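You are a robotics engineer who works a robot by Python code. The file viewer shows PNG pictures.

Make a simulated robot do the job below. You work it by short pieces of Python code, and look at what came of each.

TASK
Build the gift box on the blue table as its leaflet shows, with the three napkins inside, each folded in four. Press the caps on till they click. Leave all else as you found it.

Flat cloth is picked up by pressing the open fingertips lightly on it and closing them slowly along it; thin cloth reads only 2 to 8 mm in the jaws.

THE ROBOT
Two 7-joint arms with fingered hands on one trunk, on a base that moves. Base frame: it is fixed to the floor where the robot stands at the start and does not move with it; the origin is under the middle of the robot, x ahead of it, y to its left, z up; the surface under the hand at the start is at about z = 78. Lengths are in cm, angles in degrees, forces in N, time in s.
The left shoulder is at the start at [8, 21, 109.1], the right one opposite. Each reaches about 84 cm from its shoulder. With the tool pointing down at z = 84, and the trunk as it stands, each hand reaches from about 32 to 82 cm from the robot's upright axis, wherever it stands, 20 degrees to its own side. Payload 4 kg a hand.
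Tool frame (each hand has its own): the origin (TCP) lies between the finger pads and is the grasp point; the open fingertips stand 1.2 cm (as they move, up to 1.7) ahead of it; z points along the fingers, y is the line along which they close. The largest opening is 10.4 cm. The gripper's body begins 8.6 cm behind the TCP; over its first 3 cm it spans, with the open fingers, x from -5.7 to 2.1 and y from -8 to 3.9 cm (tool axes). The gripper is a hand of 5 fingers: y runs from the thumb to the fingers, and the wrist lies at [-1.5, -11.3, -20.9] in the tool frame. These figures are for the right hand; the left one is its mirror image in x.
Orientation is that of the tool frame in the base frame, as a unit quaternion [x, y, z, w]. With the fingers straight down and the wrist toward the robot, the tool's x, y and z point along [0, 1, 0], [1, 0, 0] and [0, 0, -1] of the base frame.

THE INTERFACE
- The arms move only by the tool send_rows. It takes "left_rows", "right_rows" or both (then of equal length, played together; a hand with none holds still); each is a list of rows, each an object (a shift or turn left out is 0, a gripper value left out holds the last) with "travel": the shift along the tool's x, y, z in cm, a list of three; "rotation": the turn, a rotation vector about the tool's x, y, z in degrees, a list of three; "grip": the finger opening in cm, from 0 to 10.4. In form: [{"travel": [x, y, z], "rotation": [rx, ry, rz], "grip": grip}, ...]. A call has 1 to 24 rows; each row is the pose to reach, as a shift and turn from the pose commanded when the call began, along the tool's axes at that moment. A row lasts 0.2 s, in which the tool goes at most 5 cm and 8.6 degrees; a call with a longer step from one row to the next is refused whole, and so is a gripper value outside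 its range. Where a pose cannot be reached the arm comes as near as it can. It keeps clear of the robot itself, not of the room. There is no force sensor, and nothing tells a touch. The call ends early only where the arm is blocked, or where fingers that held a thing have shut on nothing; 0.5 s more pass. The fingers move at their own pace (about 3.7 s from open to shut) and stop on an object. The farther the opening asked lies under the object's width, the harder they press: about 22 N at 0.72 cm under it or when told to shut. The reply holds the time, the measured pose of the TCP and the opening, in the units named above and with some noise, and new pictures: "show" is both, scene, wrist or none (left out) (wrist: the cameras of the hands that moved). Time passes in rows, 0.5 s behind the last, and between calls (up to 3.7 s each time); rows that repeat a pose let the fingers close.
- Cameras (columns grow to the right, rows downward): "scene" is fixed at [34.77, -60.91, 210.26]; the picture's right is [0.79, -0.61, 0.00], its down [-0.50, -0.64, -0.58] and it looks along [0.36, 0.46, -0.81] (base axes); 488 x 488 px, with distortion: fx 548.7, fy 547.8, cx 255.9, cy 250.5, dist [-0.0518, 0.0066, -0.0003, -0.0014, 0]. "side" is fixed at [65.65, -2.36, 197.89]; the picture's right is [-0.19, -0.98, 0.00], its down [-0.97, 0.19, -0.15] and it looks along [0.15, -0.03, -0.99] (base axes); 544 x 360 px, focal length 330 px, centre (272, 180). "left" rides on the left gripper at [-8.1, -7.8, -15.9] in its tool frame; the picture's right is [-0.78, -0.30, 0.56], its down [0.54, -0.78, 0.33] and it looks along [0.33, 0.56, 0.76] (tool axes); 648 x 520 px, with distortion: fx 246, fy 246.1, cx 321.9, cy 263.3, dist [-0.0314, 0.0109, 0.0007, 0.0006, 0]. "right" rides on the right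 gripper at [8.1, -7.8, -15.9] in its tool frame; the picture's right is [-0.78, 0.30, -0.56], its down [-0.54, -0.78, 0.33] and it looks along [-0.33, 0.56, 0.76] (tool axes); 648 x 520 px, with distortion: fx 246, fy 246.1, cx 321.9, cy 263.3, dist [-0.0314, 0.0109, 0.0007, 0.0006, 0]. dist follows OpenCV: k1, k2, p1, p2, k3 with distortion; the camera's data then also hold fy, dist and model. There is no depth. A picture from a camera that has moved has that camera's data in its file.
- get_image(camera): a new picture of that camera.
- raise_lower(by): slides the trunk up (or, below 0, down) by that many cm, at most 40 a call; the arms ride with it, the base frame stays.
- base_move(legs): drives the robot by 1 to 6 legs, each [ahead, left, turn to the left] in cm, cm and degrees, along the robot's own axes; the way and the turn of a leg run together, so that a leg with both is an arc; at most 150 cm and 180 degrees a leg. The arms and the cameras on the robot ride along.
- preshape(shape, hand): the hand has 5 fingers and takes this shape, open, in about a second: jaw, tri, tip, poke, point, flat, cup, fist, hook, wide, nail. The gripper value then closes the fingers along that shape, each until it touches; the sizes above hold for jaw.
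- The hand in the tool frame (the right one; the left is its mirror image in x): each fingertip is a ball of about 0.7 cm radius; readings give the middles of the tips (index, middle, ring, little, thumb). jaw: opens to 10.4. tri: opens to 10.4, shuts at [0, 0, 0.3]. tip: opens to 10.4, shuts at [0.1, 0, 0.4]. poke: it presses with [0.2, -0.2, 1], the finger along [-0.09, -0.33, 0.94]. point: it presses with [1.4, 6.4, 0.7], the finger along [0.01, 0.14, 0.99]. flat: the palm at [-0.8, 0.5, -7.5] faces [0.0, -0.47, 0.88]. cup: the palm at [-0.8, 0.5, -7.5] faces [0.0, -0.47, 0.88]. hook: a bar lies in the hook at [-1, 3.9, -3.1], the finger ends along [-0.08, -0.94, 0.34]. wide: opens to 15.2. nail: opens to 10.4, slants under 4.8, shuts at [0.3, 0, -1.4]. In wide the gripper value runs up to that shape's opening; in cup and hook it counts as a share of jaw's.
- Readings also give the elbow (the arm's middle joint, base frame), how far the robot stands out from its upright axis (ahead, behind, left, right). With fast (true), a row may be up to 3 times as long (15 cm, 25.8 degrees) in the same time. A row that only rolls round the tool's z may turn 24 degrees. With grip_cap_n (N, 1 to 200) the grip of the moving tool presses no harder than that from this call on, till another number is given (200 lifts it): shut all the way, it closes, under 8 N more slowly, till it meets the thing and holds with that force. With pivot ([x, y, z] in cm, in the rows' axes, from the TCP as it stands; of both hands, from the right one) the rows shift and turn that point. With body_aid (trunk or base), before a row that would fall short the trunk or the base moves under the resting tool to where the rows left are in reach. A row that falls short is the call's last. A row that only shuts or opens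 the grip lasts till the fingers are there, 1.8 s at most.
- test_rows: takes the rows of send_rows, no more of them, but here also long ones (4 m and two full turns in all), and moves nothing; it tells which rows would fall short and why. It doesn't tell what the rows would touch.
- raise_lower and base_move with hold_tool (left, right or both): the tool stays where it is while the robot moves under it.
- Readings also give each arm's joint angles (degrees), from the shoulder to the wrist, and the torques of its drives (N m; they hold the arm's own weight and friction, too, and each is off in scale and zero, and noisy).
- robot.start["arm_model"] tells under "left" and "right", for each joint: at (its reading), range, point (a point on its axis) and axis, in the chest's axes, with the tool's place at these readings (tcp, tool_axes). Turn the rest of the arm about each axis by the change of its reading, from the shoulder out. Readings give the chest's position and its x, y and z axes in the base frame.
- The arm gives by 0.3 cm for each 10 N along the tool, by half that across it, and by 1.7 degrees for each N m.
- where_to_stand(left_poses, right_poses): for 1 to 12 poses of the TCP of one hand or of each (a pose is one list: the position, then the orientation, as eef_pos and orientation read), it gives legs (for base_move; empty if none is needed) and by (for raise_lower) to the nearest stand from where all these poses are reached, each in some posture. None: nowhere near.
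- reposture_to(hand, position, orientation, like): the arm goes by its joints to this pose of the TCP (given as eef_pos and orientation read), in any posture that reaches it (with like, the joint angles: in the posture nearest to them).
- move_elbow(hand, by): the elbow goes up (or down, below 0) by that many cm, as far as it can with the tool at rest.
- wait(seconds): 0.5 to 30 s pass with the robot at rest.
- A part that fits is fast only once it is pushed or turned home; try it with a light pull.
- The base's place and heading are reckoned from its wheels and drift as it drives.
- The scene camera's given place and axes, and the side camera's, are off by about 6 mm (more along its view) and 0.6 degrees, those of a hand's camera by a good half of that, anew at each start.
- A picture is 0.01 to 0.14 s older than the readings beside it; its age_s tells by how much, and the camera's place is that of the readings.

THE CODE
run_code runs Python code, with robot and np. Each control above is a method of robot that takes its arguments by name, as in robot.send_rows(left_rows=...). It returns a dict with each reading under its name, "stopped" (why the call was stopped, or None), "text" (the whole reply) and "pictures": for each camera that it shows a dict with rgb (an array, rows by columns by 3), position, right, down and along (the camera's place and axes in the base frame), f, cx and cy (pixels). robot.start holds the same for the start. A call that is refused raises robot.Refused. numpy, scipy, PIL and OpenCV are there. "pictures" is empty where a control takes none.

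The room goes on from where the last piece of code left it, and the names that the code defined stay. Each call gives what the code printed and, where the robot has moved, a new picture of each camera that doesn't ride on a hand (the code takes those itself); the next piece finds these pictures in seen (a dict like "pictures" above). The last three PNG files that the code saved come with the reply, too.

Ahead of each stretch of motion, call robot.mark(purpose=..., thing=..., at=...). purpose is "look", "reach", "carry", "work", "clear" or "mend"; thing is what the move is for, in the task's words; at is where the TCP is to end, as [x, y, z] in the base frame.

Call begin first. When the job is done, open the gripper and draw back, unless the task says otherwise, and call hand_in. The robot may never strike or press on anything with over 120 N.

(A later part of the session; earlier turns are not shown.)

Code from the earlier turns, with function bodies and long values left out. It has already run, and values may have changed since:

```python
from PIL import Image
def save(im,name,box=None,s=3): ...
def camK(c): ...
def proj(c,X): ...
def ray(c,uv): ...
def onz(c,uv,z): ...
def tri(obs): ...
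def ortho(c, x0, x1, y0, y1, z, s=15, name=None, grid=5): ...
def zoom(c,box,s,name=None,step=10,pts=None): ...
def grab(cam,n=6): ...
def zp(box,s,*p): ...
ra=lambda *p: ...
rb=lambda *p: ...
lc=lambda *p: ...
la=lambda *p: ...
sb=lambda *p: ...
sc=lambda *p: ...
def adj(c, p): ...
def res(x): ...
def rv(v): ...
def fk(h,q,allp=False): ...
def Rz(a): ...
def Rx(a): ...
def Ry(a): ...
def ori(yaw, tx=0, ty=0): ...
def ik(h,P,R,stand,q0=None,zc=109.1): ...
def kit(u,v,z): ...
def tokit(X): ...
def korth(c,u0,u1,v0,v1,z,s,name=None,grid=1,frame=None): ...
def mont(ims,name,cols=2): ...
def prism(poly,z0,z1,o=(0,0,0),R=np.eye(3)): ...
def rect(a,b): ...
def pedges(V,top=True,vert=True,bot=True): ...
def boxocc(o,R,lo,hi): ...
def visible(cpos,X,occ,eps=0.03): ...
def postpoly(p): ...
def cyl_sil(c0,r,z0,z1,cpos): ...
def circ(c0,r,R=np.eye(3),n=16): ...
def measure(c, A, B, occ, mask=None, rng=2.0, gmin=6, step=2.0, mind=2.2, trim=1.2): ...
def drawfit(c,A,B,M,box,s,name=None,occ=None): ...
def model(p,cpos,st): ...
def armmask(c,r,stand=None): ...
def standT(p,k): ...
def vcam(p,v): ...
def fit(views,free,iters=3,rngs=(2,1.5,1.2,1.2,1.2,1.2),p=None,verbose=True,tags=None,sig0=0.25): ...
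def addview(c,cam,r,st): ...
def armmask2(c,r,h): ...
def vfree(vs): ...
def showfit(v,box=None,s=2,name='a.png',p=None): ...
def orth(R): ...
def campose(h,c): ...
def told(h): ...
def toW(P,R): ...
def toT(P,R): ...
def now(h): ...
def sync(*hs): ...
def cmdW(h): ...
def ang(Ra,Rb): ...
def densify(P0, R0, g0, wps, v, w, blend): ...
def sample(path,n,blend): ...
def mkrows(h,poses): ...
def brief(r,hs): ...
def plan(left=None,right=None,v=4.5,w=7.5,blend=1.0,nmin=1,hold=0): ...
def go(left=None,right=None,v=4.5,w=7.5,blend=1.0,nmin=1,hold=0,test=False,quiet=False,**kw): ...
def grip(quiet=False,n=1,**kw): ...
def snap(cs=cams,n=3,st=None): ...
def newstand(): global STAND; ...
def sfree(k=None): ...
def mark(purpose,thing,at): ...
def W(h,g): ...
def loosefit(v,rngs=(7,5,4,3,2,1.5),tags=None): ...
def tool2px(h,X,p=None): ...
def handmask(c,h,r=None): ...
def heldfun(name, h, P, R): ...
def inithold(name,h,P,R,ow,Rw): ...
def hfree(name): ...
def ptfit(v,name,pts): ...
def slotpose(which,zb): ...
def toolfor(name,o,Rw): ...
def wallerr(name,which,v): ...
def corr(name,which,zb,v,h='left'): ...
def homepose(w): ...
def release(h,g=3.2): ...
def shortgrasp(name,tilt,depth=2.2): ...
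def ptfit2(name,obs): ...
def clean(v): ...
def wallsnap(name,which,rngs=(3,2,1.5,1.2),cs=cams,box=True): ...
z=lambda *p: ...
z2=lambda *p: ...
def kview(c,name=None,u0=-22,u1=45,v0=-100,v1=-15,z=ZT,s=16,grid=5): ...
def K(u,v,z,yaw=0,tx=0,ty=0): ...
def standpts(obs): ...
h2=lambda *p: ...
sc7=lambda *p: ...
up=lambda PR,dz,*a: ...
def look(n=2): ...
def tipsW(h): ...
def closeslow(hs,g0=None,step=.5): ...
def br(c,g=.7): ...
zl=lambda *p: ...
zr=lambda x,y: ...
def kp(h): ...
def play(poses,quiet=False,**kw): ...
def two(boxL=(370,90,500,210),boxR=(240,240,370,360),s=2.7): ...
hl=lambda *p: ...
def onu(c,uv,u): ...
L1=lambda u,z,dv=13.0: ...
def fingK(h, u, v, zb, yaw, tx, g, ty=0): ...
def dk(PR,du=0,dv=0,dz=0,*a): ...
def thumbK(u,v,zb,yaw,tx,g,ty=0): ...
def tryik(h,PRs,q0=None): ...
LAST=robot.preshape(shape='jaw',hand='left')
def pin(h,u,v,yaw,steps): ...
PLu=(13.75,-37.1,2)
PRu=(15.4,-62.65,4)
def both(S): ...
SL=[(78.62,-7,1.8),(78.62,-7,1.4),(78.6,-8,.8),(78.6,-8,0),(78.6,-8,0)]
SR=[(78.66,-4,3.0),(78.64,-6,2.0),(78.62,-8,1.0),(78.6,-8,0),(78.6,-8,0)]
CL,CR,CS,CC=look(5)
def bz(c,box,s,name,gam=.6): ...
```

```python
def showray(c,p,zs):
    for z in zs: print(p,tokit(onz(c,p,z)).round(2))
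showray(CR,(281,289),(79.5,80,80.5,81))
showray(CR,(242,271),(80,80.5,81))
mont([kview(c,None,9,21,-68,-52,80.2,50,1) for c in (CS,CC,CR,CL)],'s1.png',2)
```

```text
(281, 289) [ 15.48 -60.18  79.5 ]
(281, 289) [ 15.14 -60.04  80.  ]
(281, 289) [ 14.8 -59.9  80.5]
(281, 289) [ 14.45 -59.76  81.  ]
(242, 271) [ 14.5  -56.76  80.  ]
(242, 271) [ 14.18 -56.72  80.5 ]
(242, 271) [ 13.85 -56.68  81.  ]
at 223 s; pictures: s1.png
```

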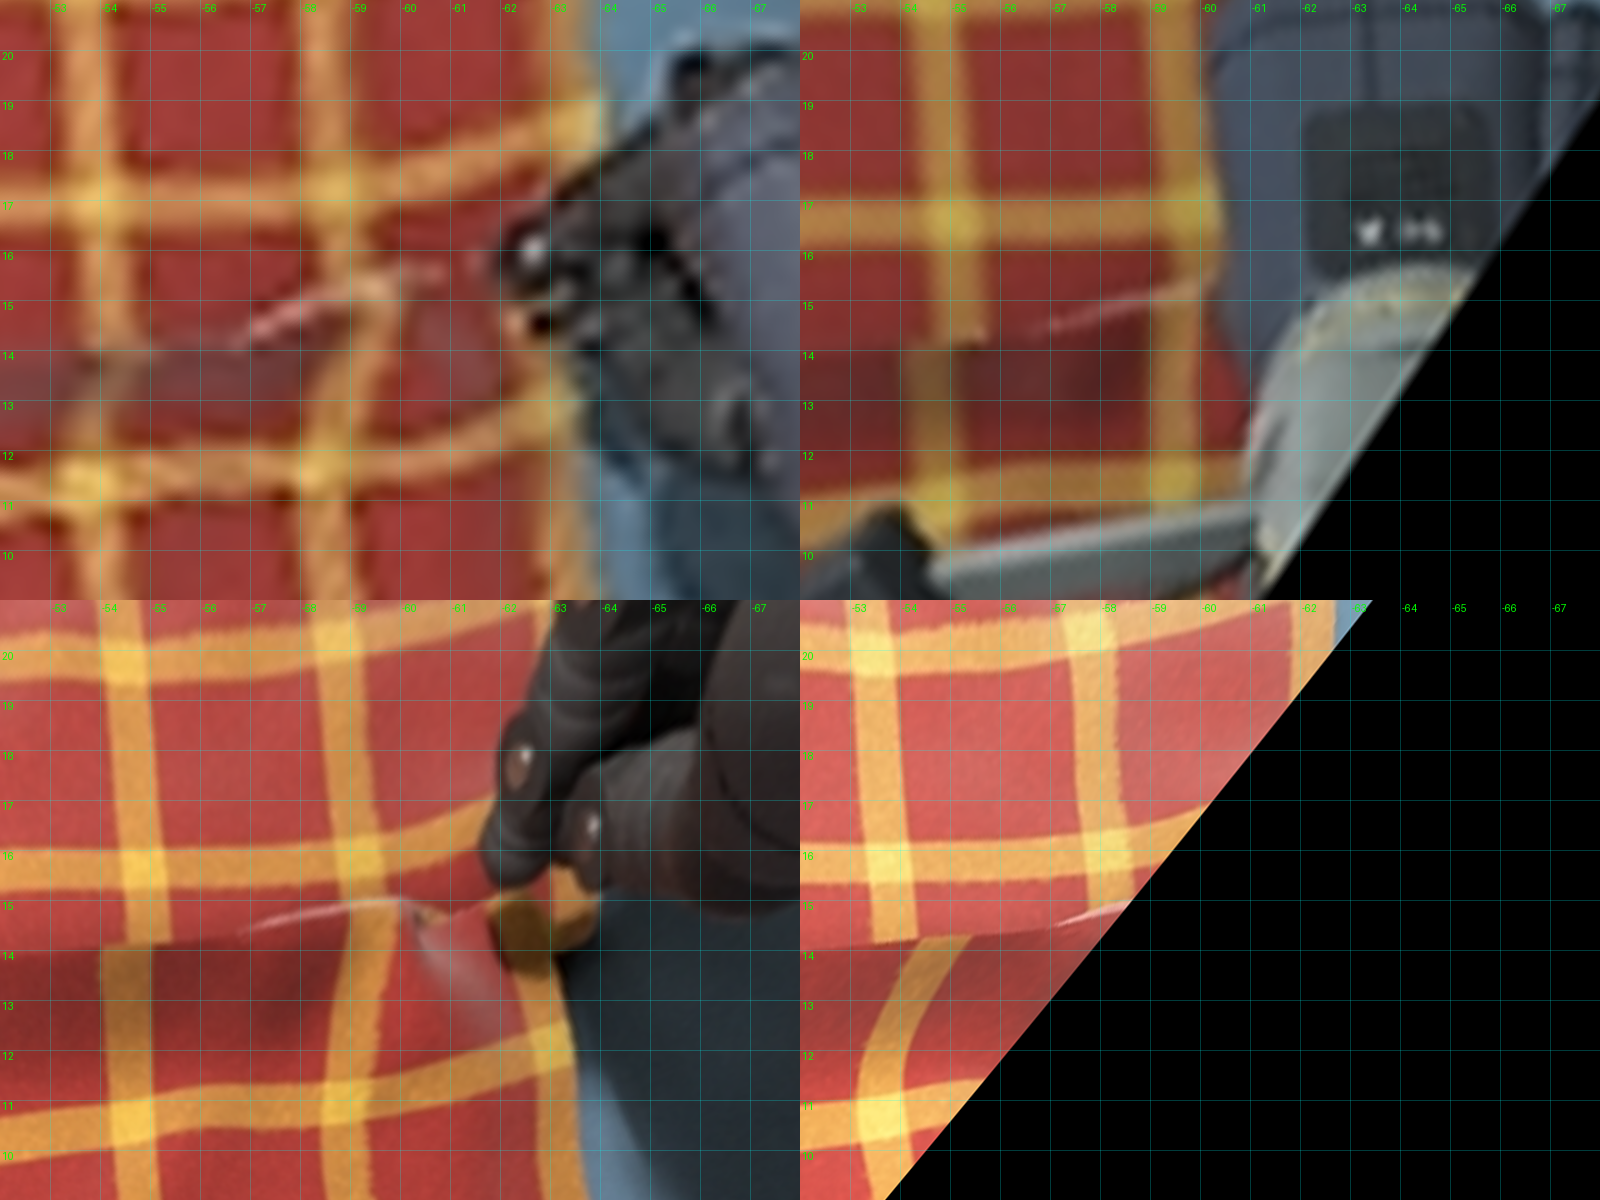

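```python
GR=K(14.65,-59.4,79.7,10,-5)
mark('mend','red napkin',GR[0])
r=go(right=[dk(cmdW('right'),-.3,1.5,.8,2.2,1.0),up(GR,2.2,3.4,1.0),GR+(3.4,1.0)],left=[dk(cmdW('left'),0,0,2.5,3.5)],blend=.4)
print(tokit(tipsW('right'))[[0,1,4]].round(2).tolist())
r=play({'right':[toT(*GR)+(g,) for g in (2.7,2.0,1.3,.6,0,0)]})
print(LAST['right_fingertips'])
CL,CR,CS,CC=look(2)
bz(CR,(220,220,380,360),7,'s2.png')
```

```text
t=225.7 stopped=None
 left: uvz=[ 13.65 -37.    83.9 ] err=[-0.06  0.06  0.03] open=3.44 q=[52, 80, -92, 98, 43, -60, 58]
 right: uvz=[ 14.61 -59.38  79.75] err=[-0.04  0.02  0.05] open=3.55 q=[-60, 54, 63, 81, -36, -65, -18]
[[16.89, -58.33, 79.59], [17.21, -60.02, 79.52], [12.1, -59.93, 79.27]]
t=228.6 stopped=None
 right: uvz=[ 14.62 -59.38  79.75] err=[-0.03  0.02  0.05] open=0.7 q=[-60, 54, 63, 81, -36, -65, -18]
[[0.66, 1.0, 0.36], [-1.12, 1.09, 0.23], [-2.8, 0.73, 0.17], [-4.29, 0.91, -1.25], [0.18, -0.29, -0.05]]
at 229 s; pictures: scene, side, s2.png
```

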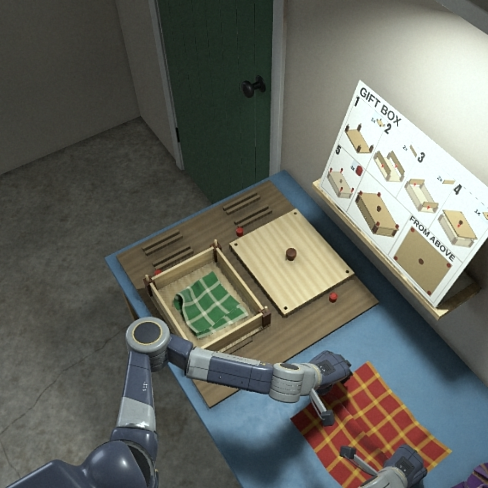

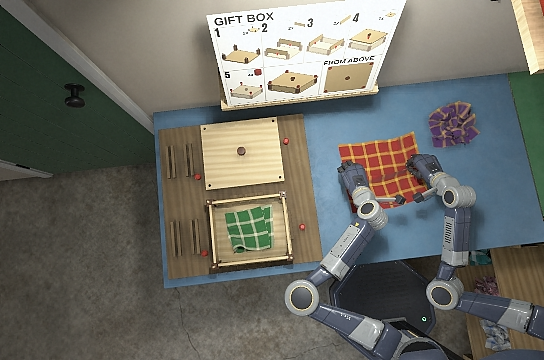

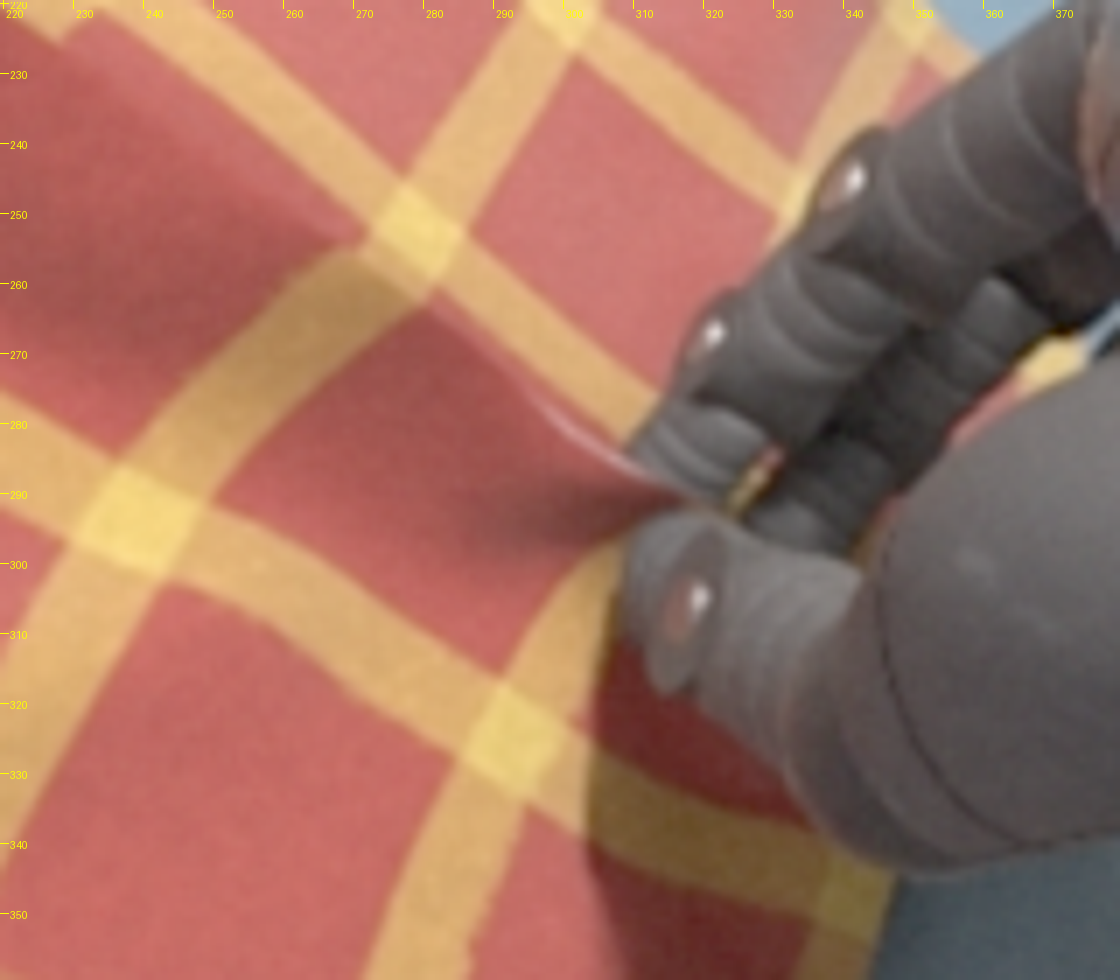

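```python
mark('work','red napkin',dk(GR,0,0,4)[0])
r=go(right=[dk(GR,-.3,0,1.5,0,.8),K(13.6,-60,84,3,-5)+(0,1.3)])
CL,CR,CS,CC=look(3)
bz(CL,(290,130,620,420),3.4,'s1.png');bz(CR,(10,110,340,400),3.4,'s2.png')
mont([kview(c,None,4,24,-58,-32,80.2,33,1) for c in (CS,CC,CL,CR)],'s3.png',2)
```

```text
t=230.3 stopped=None
 right: uvz=[ 13.54 -60.03  84.03] err=[-0.06 -0.03  0.03] open=0.52 q=[-62, 58, 61, 86, -45, -70, -11]
at 230 s; pictures: scene, side, s1.png, s2.png, s3.png
```

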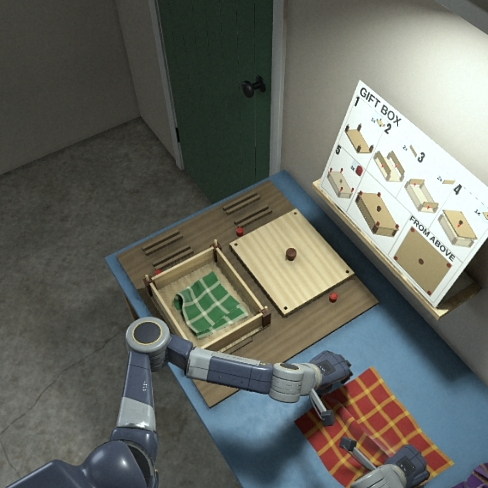

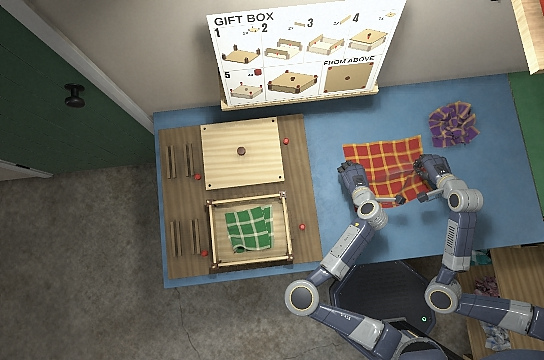

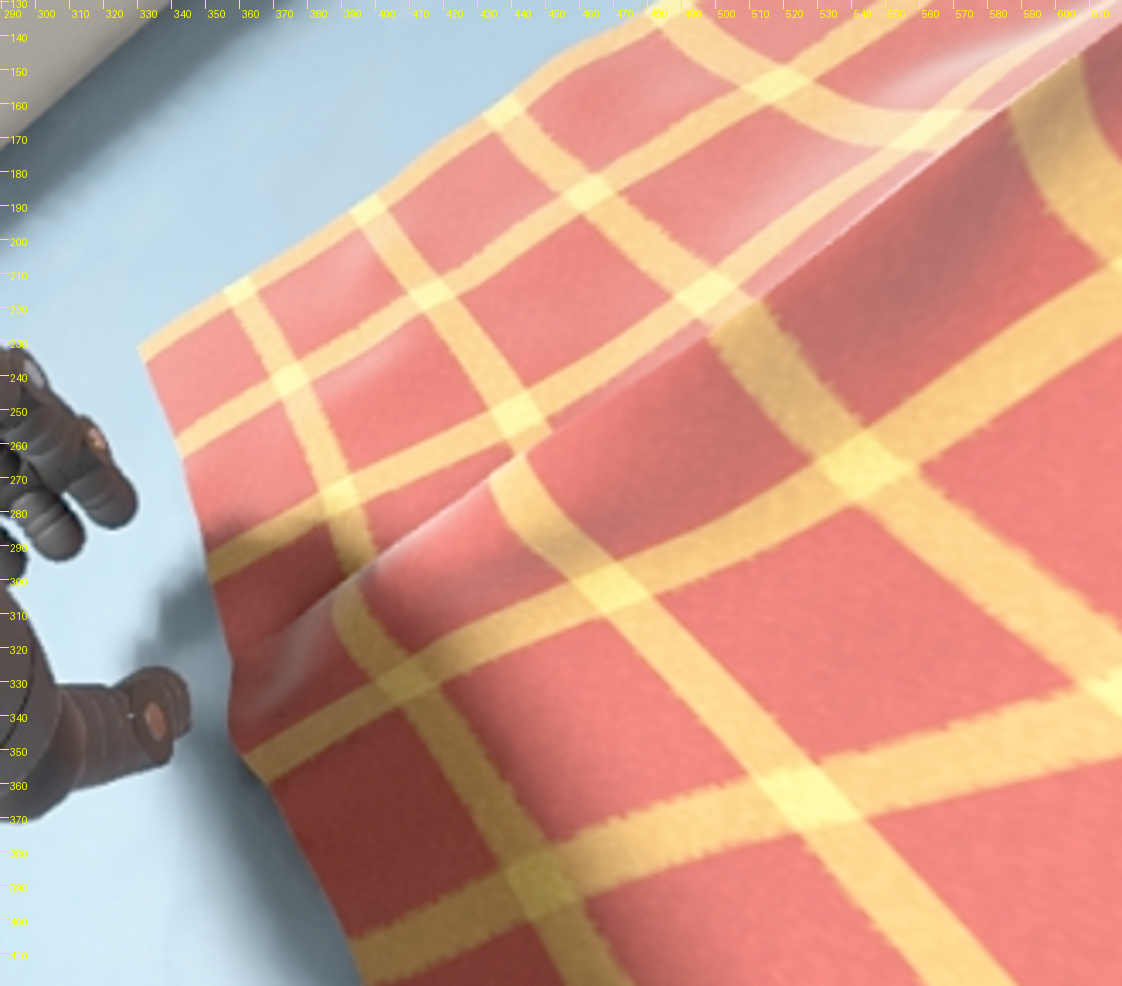

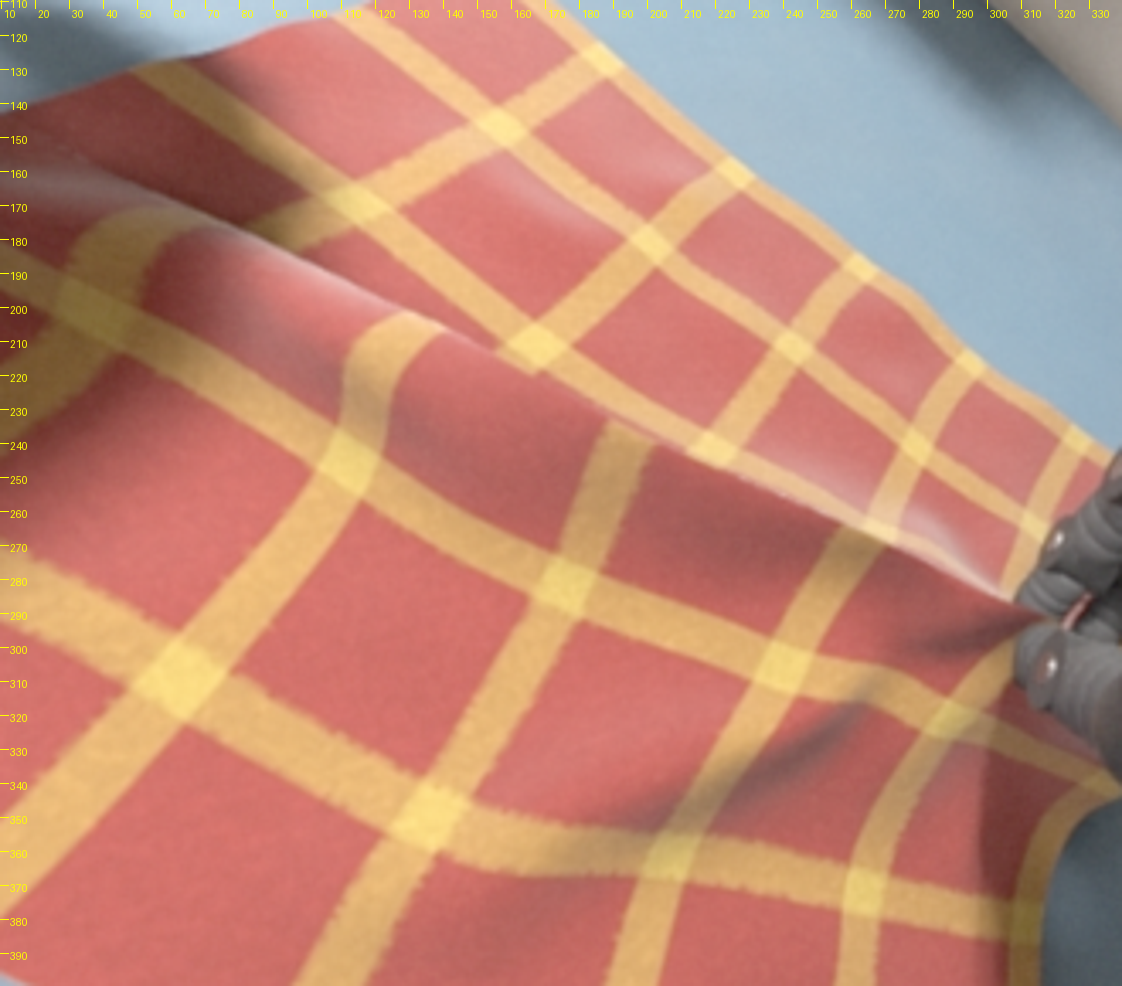

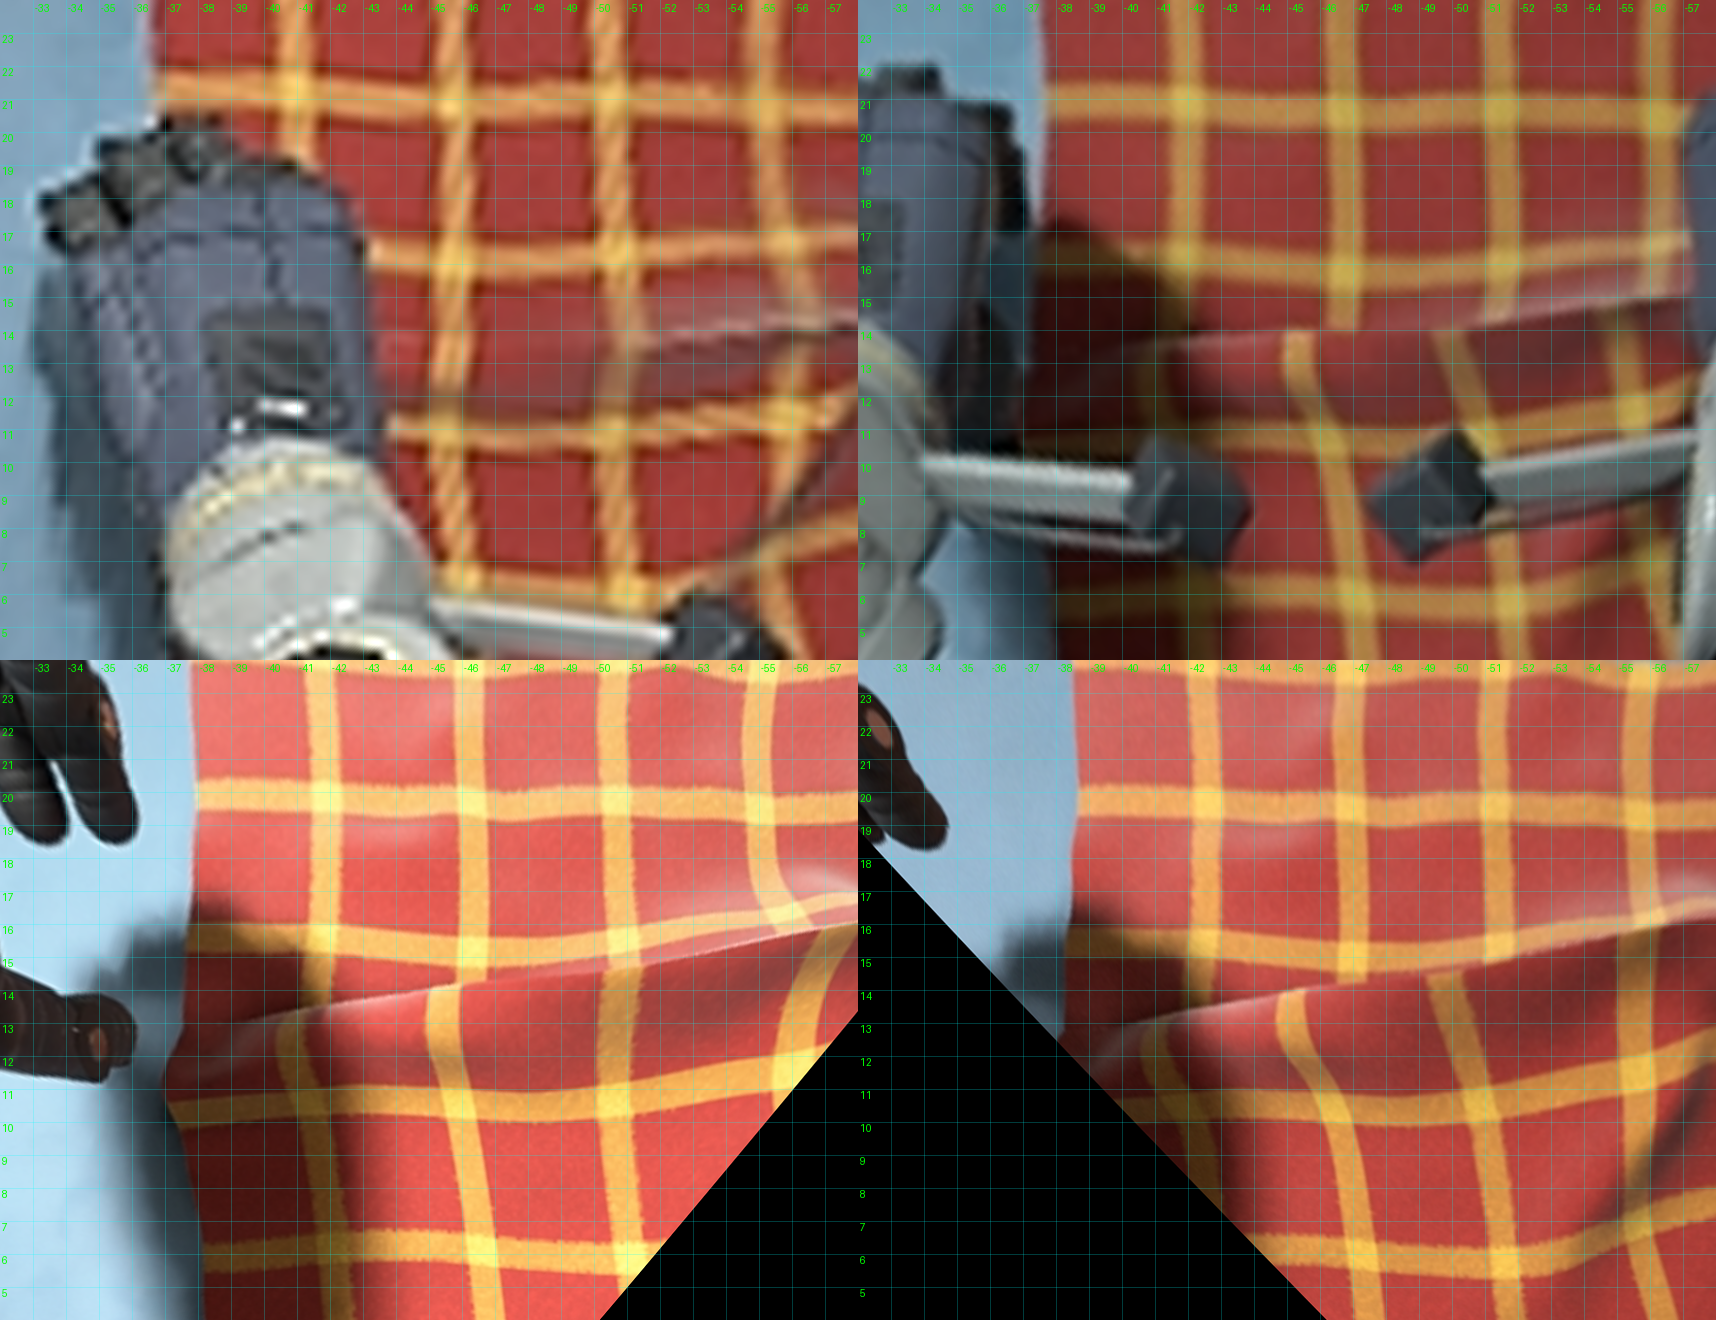

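```python
GL=K(13.05,-41.6,79.85,2,8,-12)
print(tokit(GL[0]+GL[1]@np.array([-8.1,-7.8,-15.9])),tokit(cmdW('right')[0]+cmdW('right')[1]@np.array([8.1,-7.8,-15.9])))
mark('mend','red napkin',GL[0])
r=go(left=[dk(GL,.3,0,2.4,3.3),dk(GL,.2,0,0,3.3,1.0)],blend=.5)
print(tokit(tipsW('left')).round(2).tolist())
r=play({'left':[toT(*dk(GL,.2*f))+(g,) for f,g in ((1,2.6),(.5,1.9),(0,1.2),(0,.6),(0,0),(0,0))]})
print(LAST['left_fingertips'])
CL,CR,CS,CC=look(2)
bz(CL,(270,220,430,360),7,'s1.png');bz(CR,(10,60,250,270),4.5,'s2.png')
```

```text
[  7.7  -46.21  98.  ] [  4.03 -52.39  99.16]
t=231.9 stopped=None
 left: uvz=[ 13.16 -41.57  79.92] err=[-0.09  0.03  0.07] open=3.29 q=[46, 77, -90, 84, 65, -60, 47]
[[15.35, -42.29, 79.32], [15.41, -40.58, 78.99], [15.49, -38.83, 79.05], [15.72, -37.08, 79.82], [10.81, -41.67, 79.97]]
t=235.3 stopped=None
 left: uvz=[ 13.   -41.64  80.  ] err=[-0.05 -0.04  0.15] open=0.0 q=[46, 77, -90, 85, 65, -60, 47]
[[-0.75, 0.83, 0.39], [1.07, 0.31, 0.39], [2.8, -0.01, -0.04], [4.28, 0.19, -1.27], [-0.32, -0.38, 0.14]]
at 236 s; pictures: scene, side, s1.png, s2.png
```

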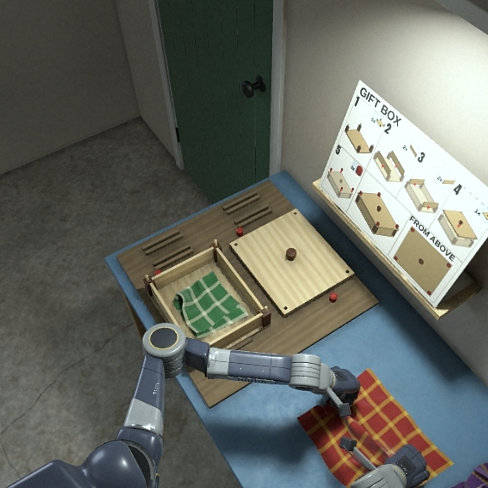

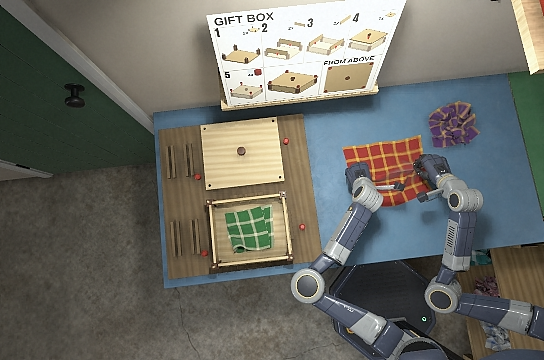

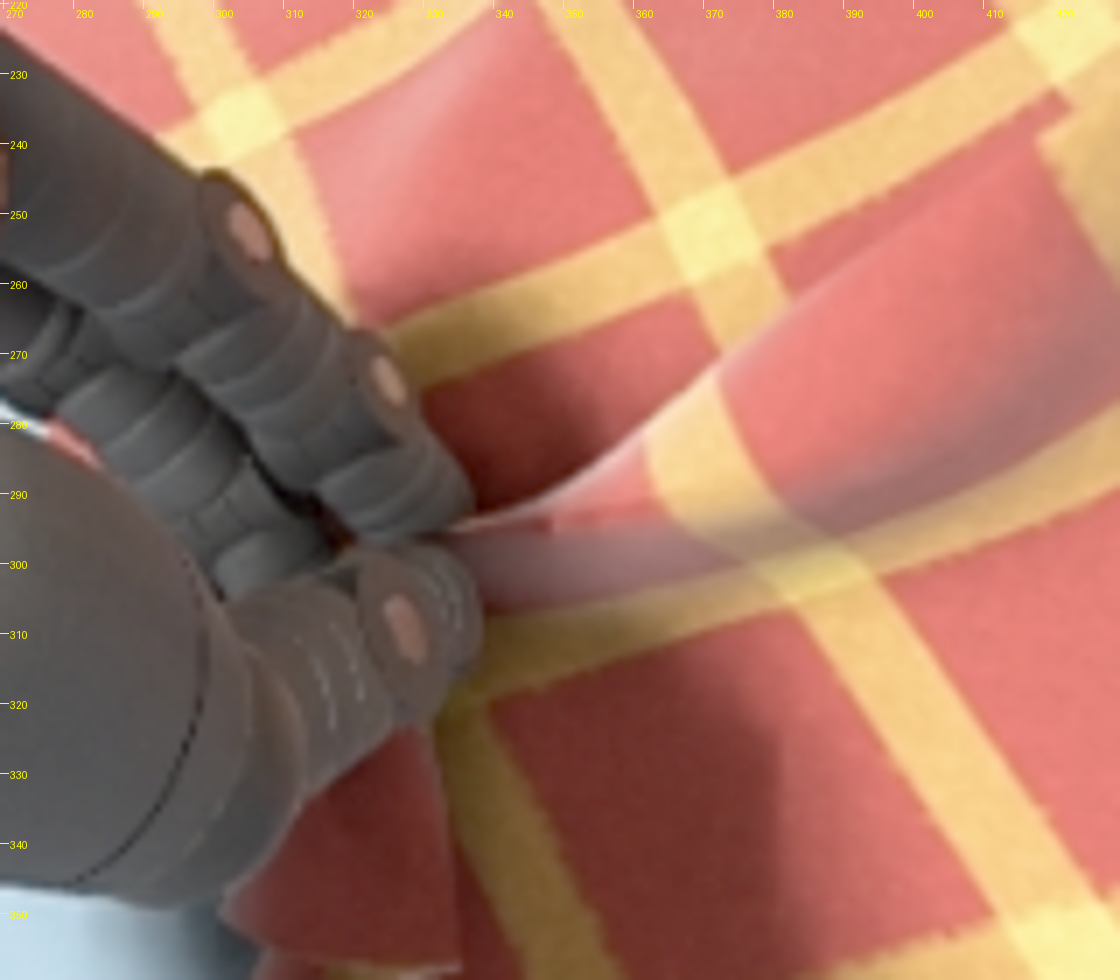

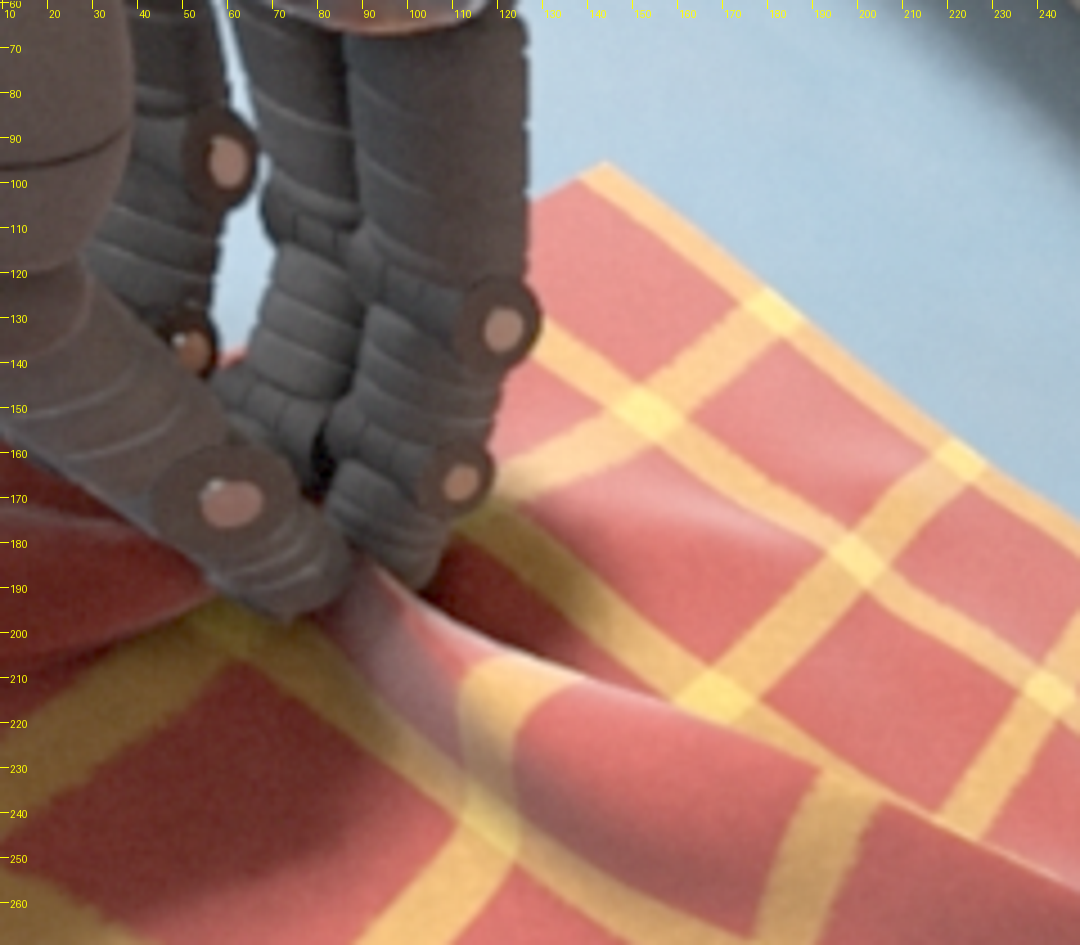

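```python
r=go(left=[dk(GL,0,0.2,1.2,0,.7),dk(GL,.3,.8,4,0,1.2)])
print(LAST['left_fingertips'])
CL,CR,CS,CC=look(3)
bz(CL,(250,150,550,450),3.6,'s1.png');bz(CR,(0,30,340,370),3.2,'s2.png')
mont([kview(c,None,-2,30,-68,-32,78.2,25,2) for c in (CS,CC)],'s3.png',2)
```

```text
t=237.1 stopped=None
 left: uvz=[ 13.27 -40.77  83.97] err=[-0.08  0.03  0.12] open=0.0 q=[47, 82, -86, 85, 70, -63, 46]
[[-0.52, 0.9, 0.46], [1.01, 0.23, 0.35], [2.8, -0.01, -0.04], [4.22, 0.11, -1.23], [-0.28, -0.3, 0.07]]
at 237 s; pictures: scene, side, s1.png, s2.png, s3.png
```

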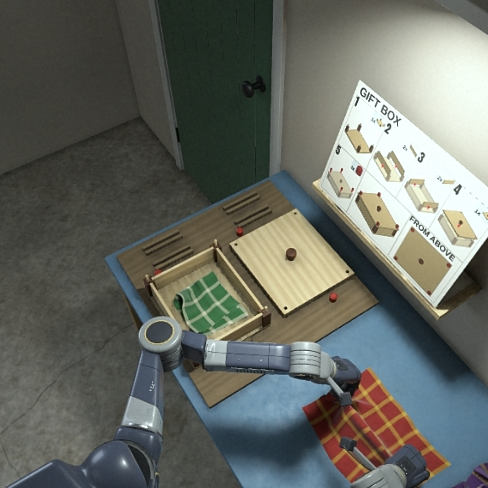

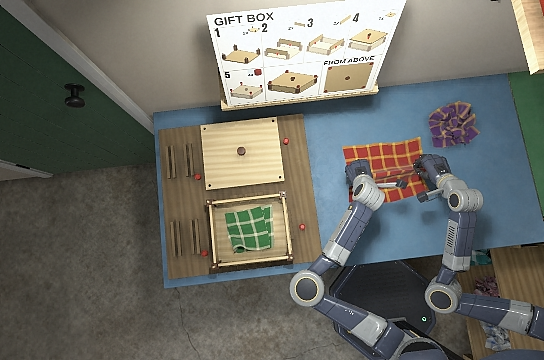

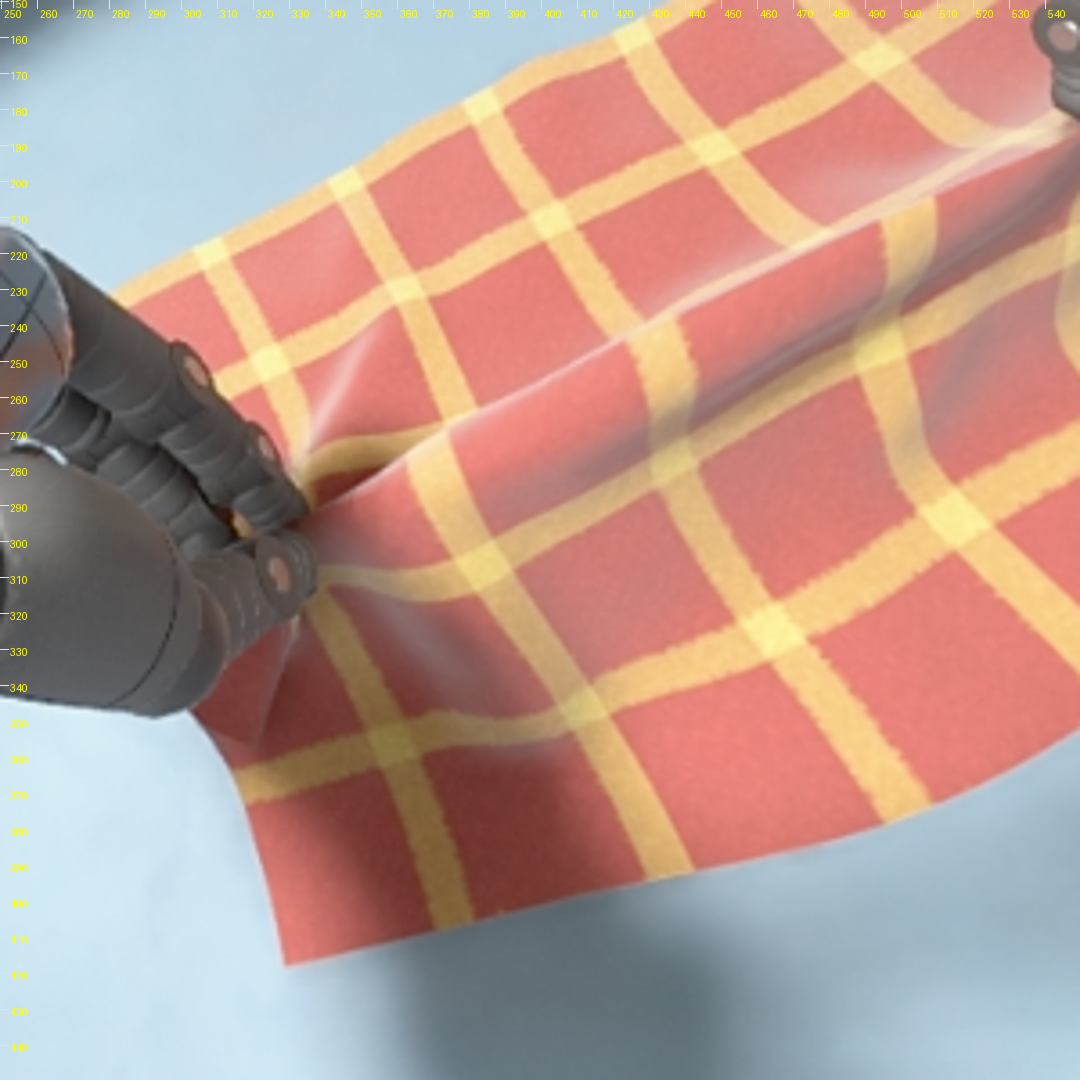

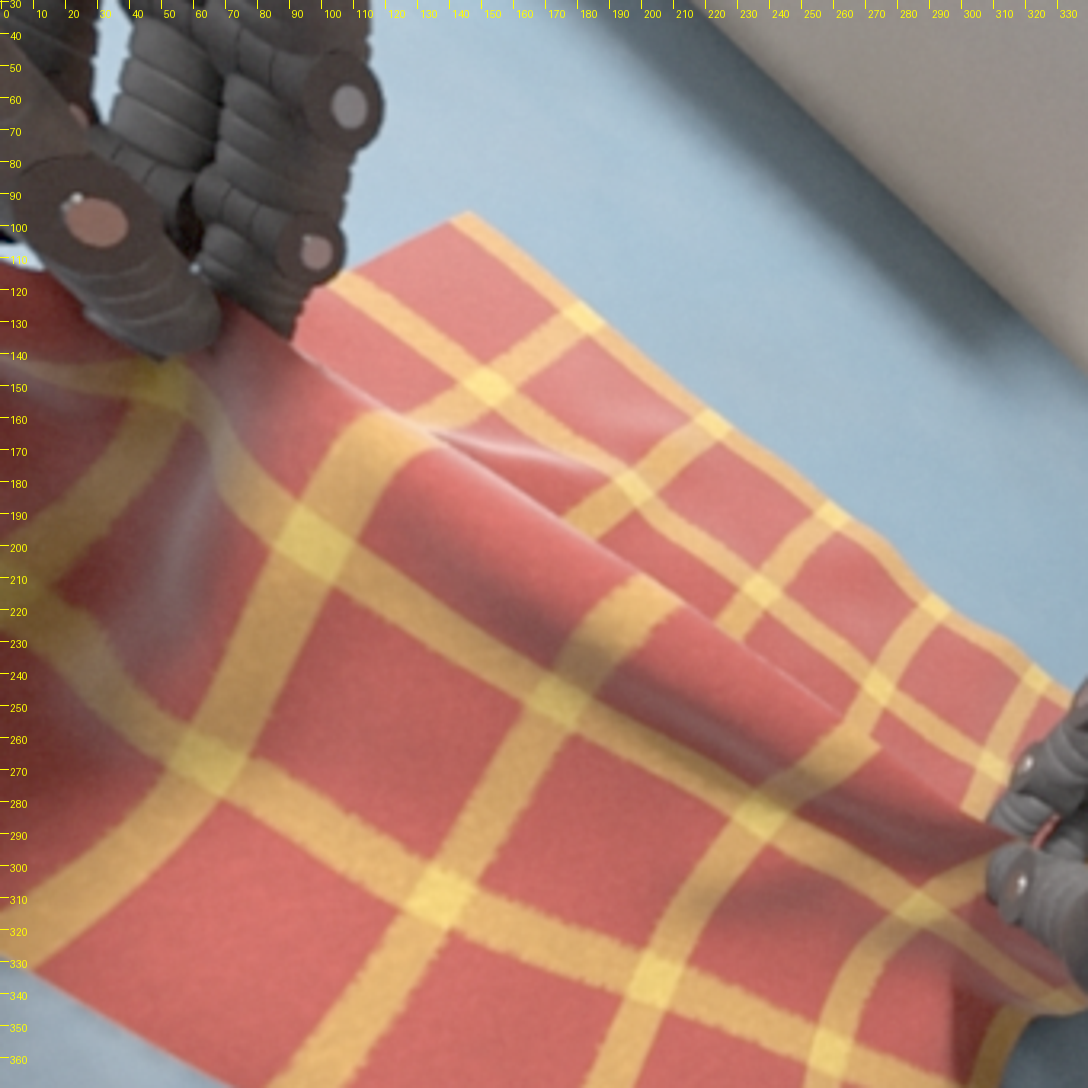

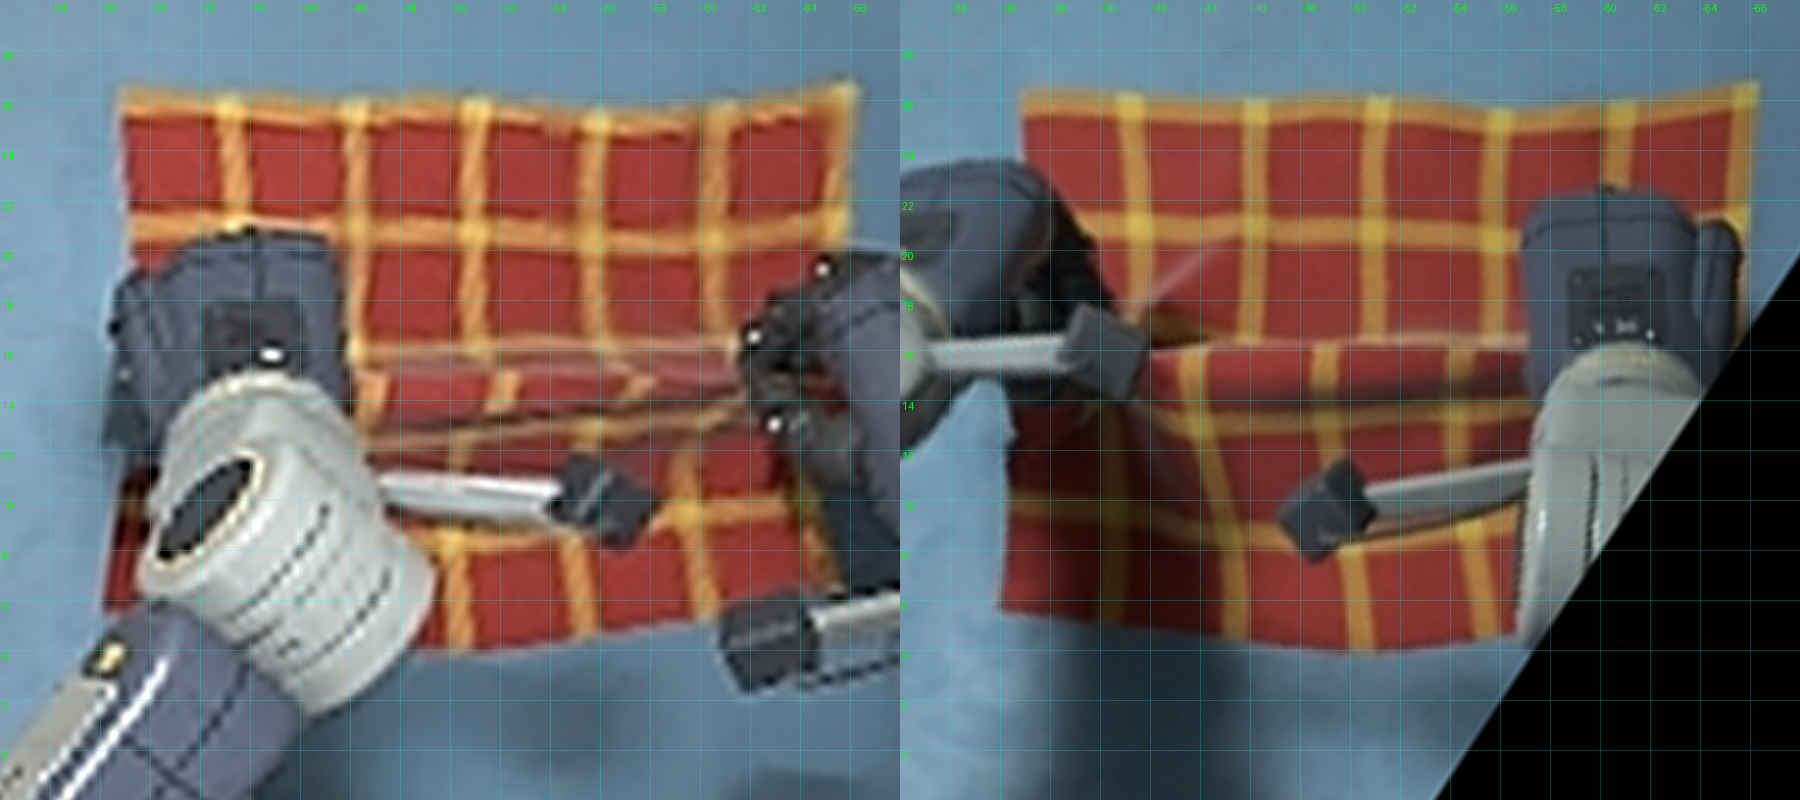

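```python
EL=cmdW('left');ER=cmdW('right')
mark('mend','red napkin',dk(EL,0,1,3)[0])
r=play({'left':[toT(*dk(EL,0,0,z))+(g,) for z,g in ((-.5,1.0),(-1,2.0),(-1,3.0),(-.5,3.6))]})
r=go(left=[dk(EL,0,1.5,3,3.8,1.5)],right=[K(12.0,-60,87.5,0,-3,8)+(0,1.3)])
CL,CR,CS,CC=look(3)
bz(CL,(250,150,550,450),3.6,'s1.png');bz(CR,(0,80,340,420),3.2,'s2.png')
mont([kview(c,None,4,24,-58,-32,81,33,1) for c in (CS,CC,CL,CR)],'s3.png',2)
```

```text
t=238.9 stopped=None
 left: uvz=[ 13.31 -40.78  83.51] err=[-0.04  0.02  0.16] open=3.51 q=[47, 81, -87, 85, 69, -63, 45]
t=240.0 stopped=None
 left: uvz=[ 13.28 -39.31  86.93] err=[-0.07 -0.01  0.08] open=3.74 q=[48, 84, -83, 85, 73, -66, 43]
 right: uvz=[ 11.95 -59.99  87.55] err=[-0.05  0.01  0.05] open=0.52 q=[-62, 63, 62, 91, -44, -77, -10]
at 240 s; pictures: scene, side, s1.png, s2.png, s3.png
```

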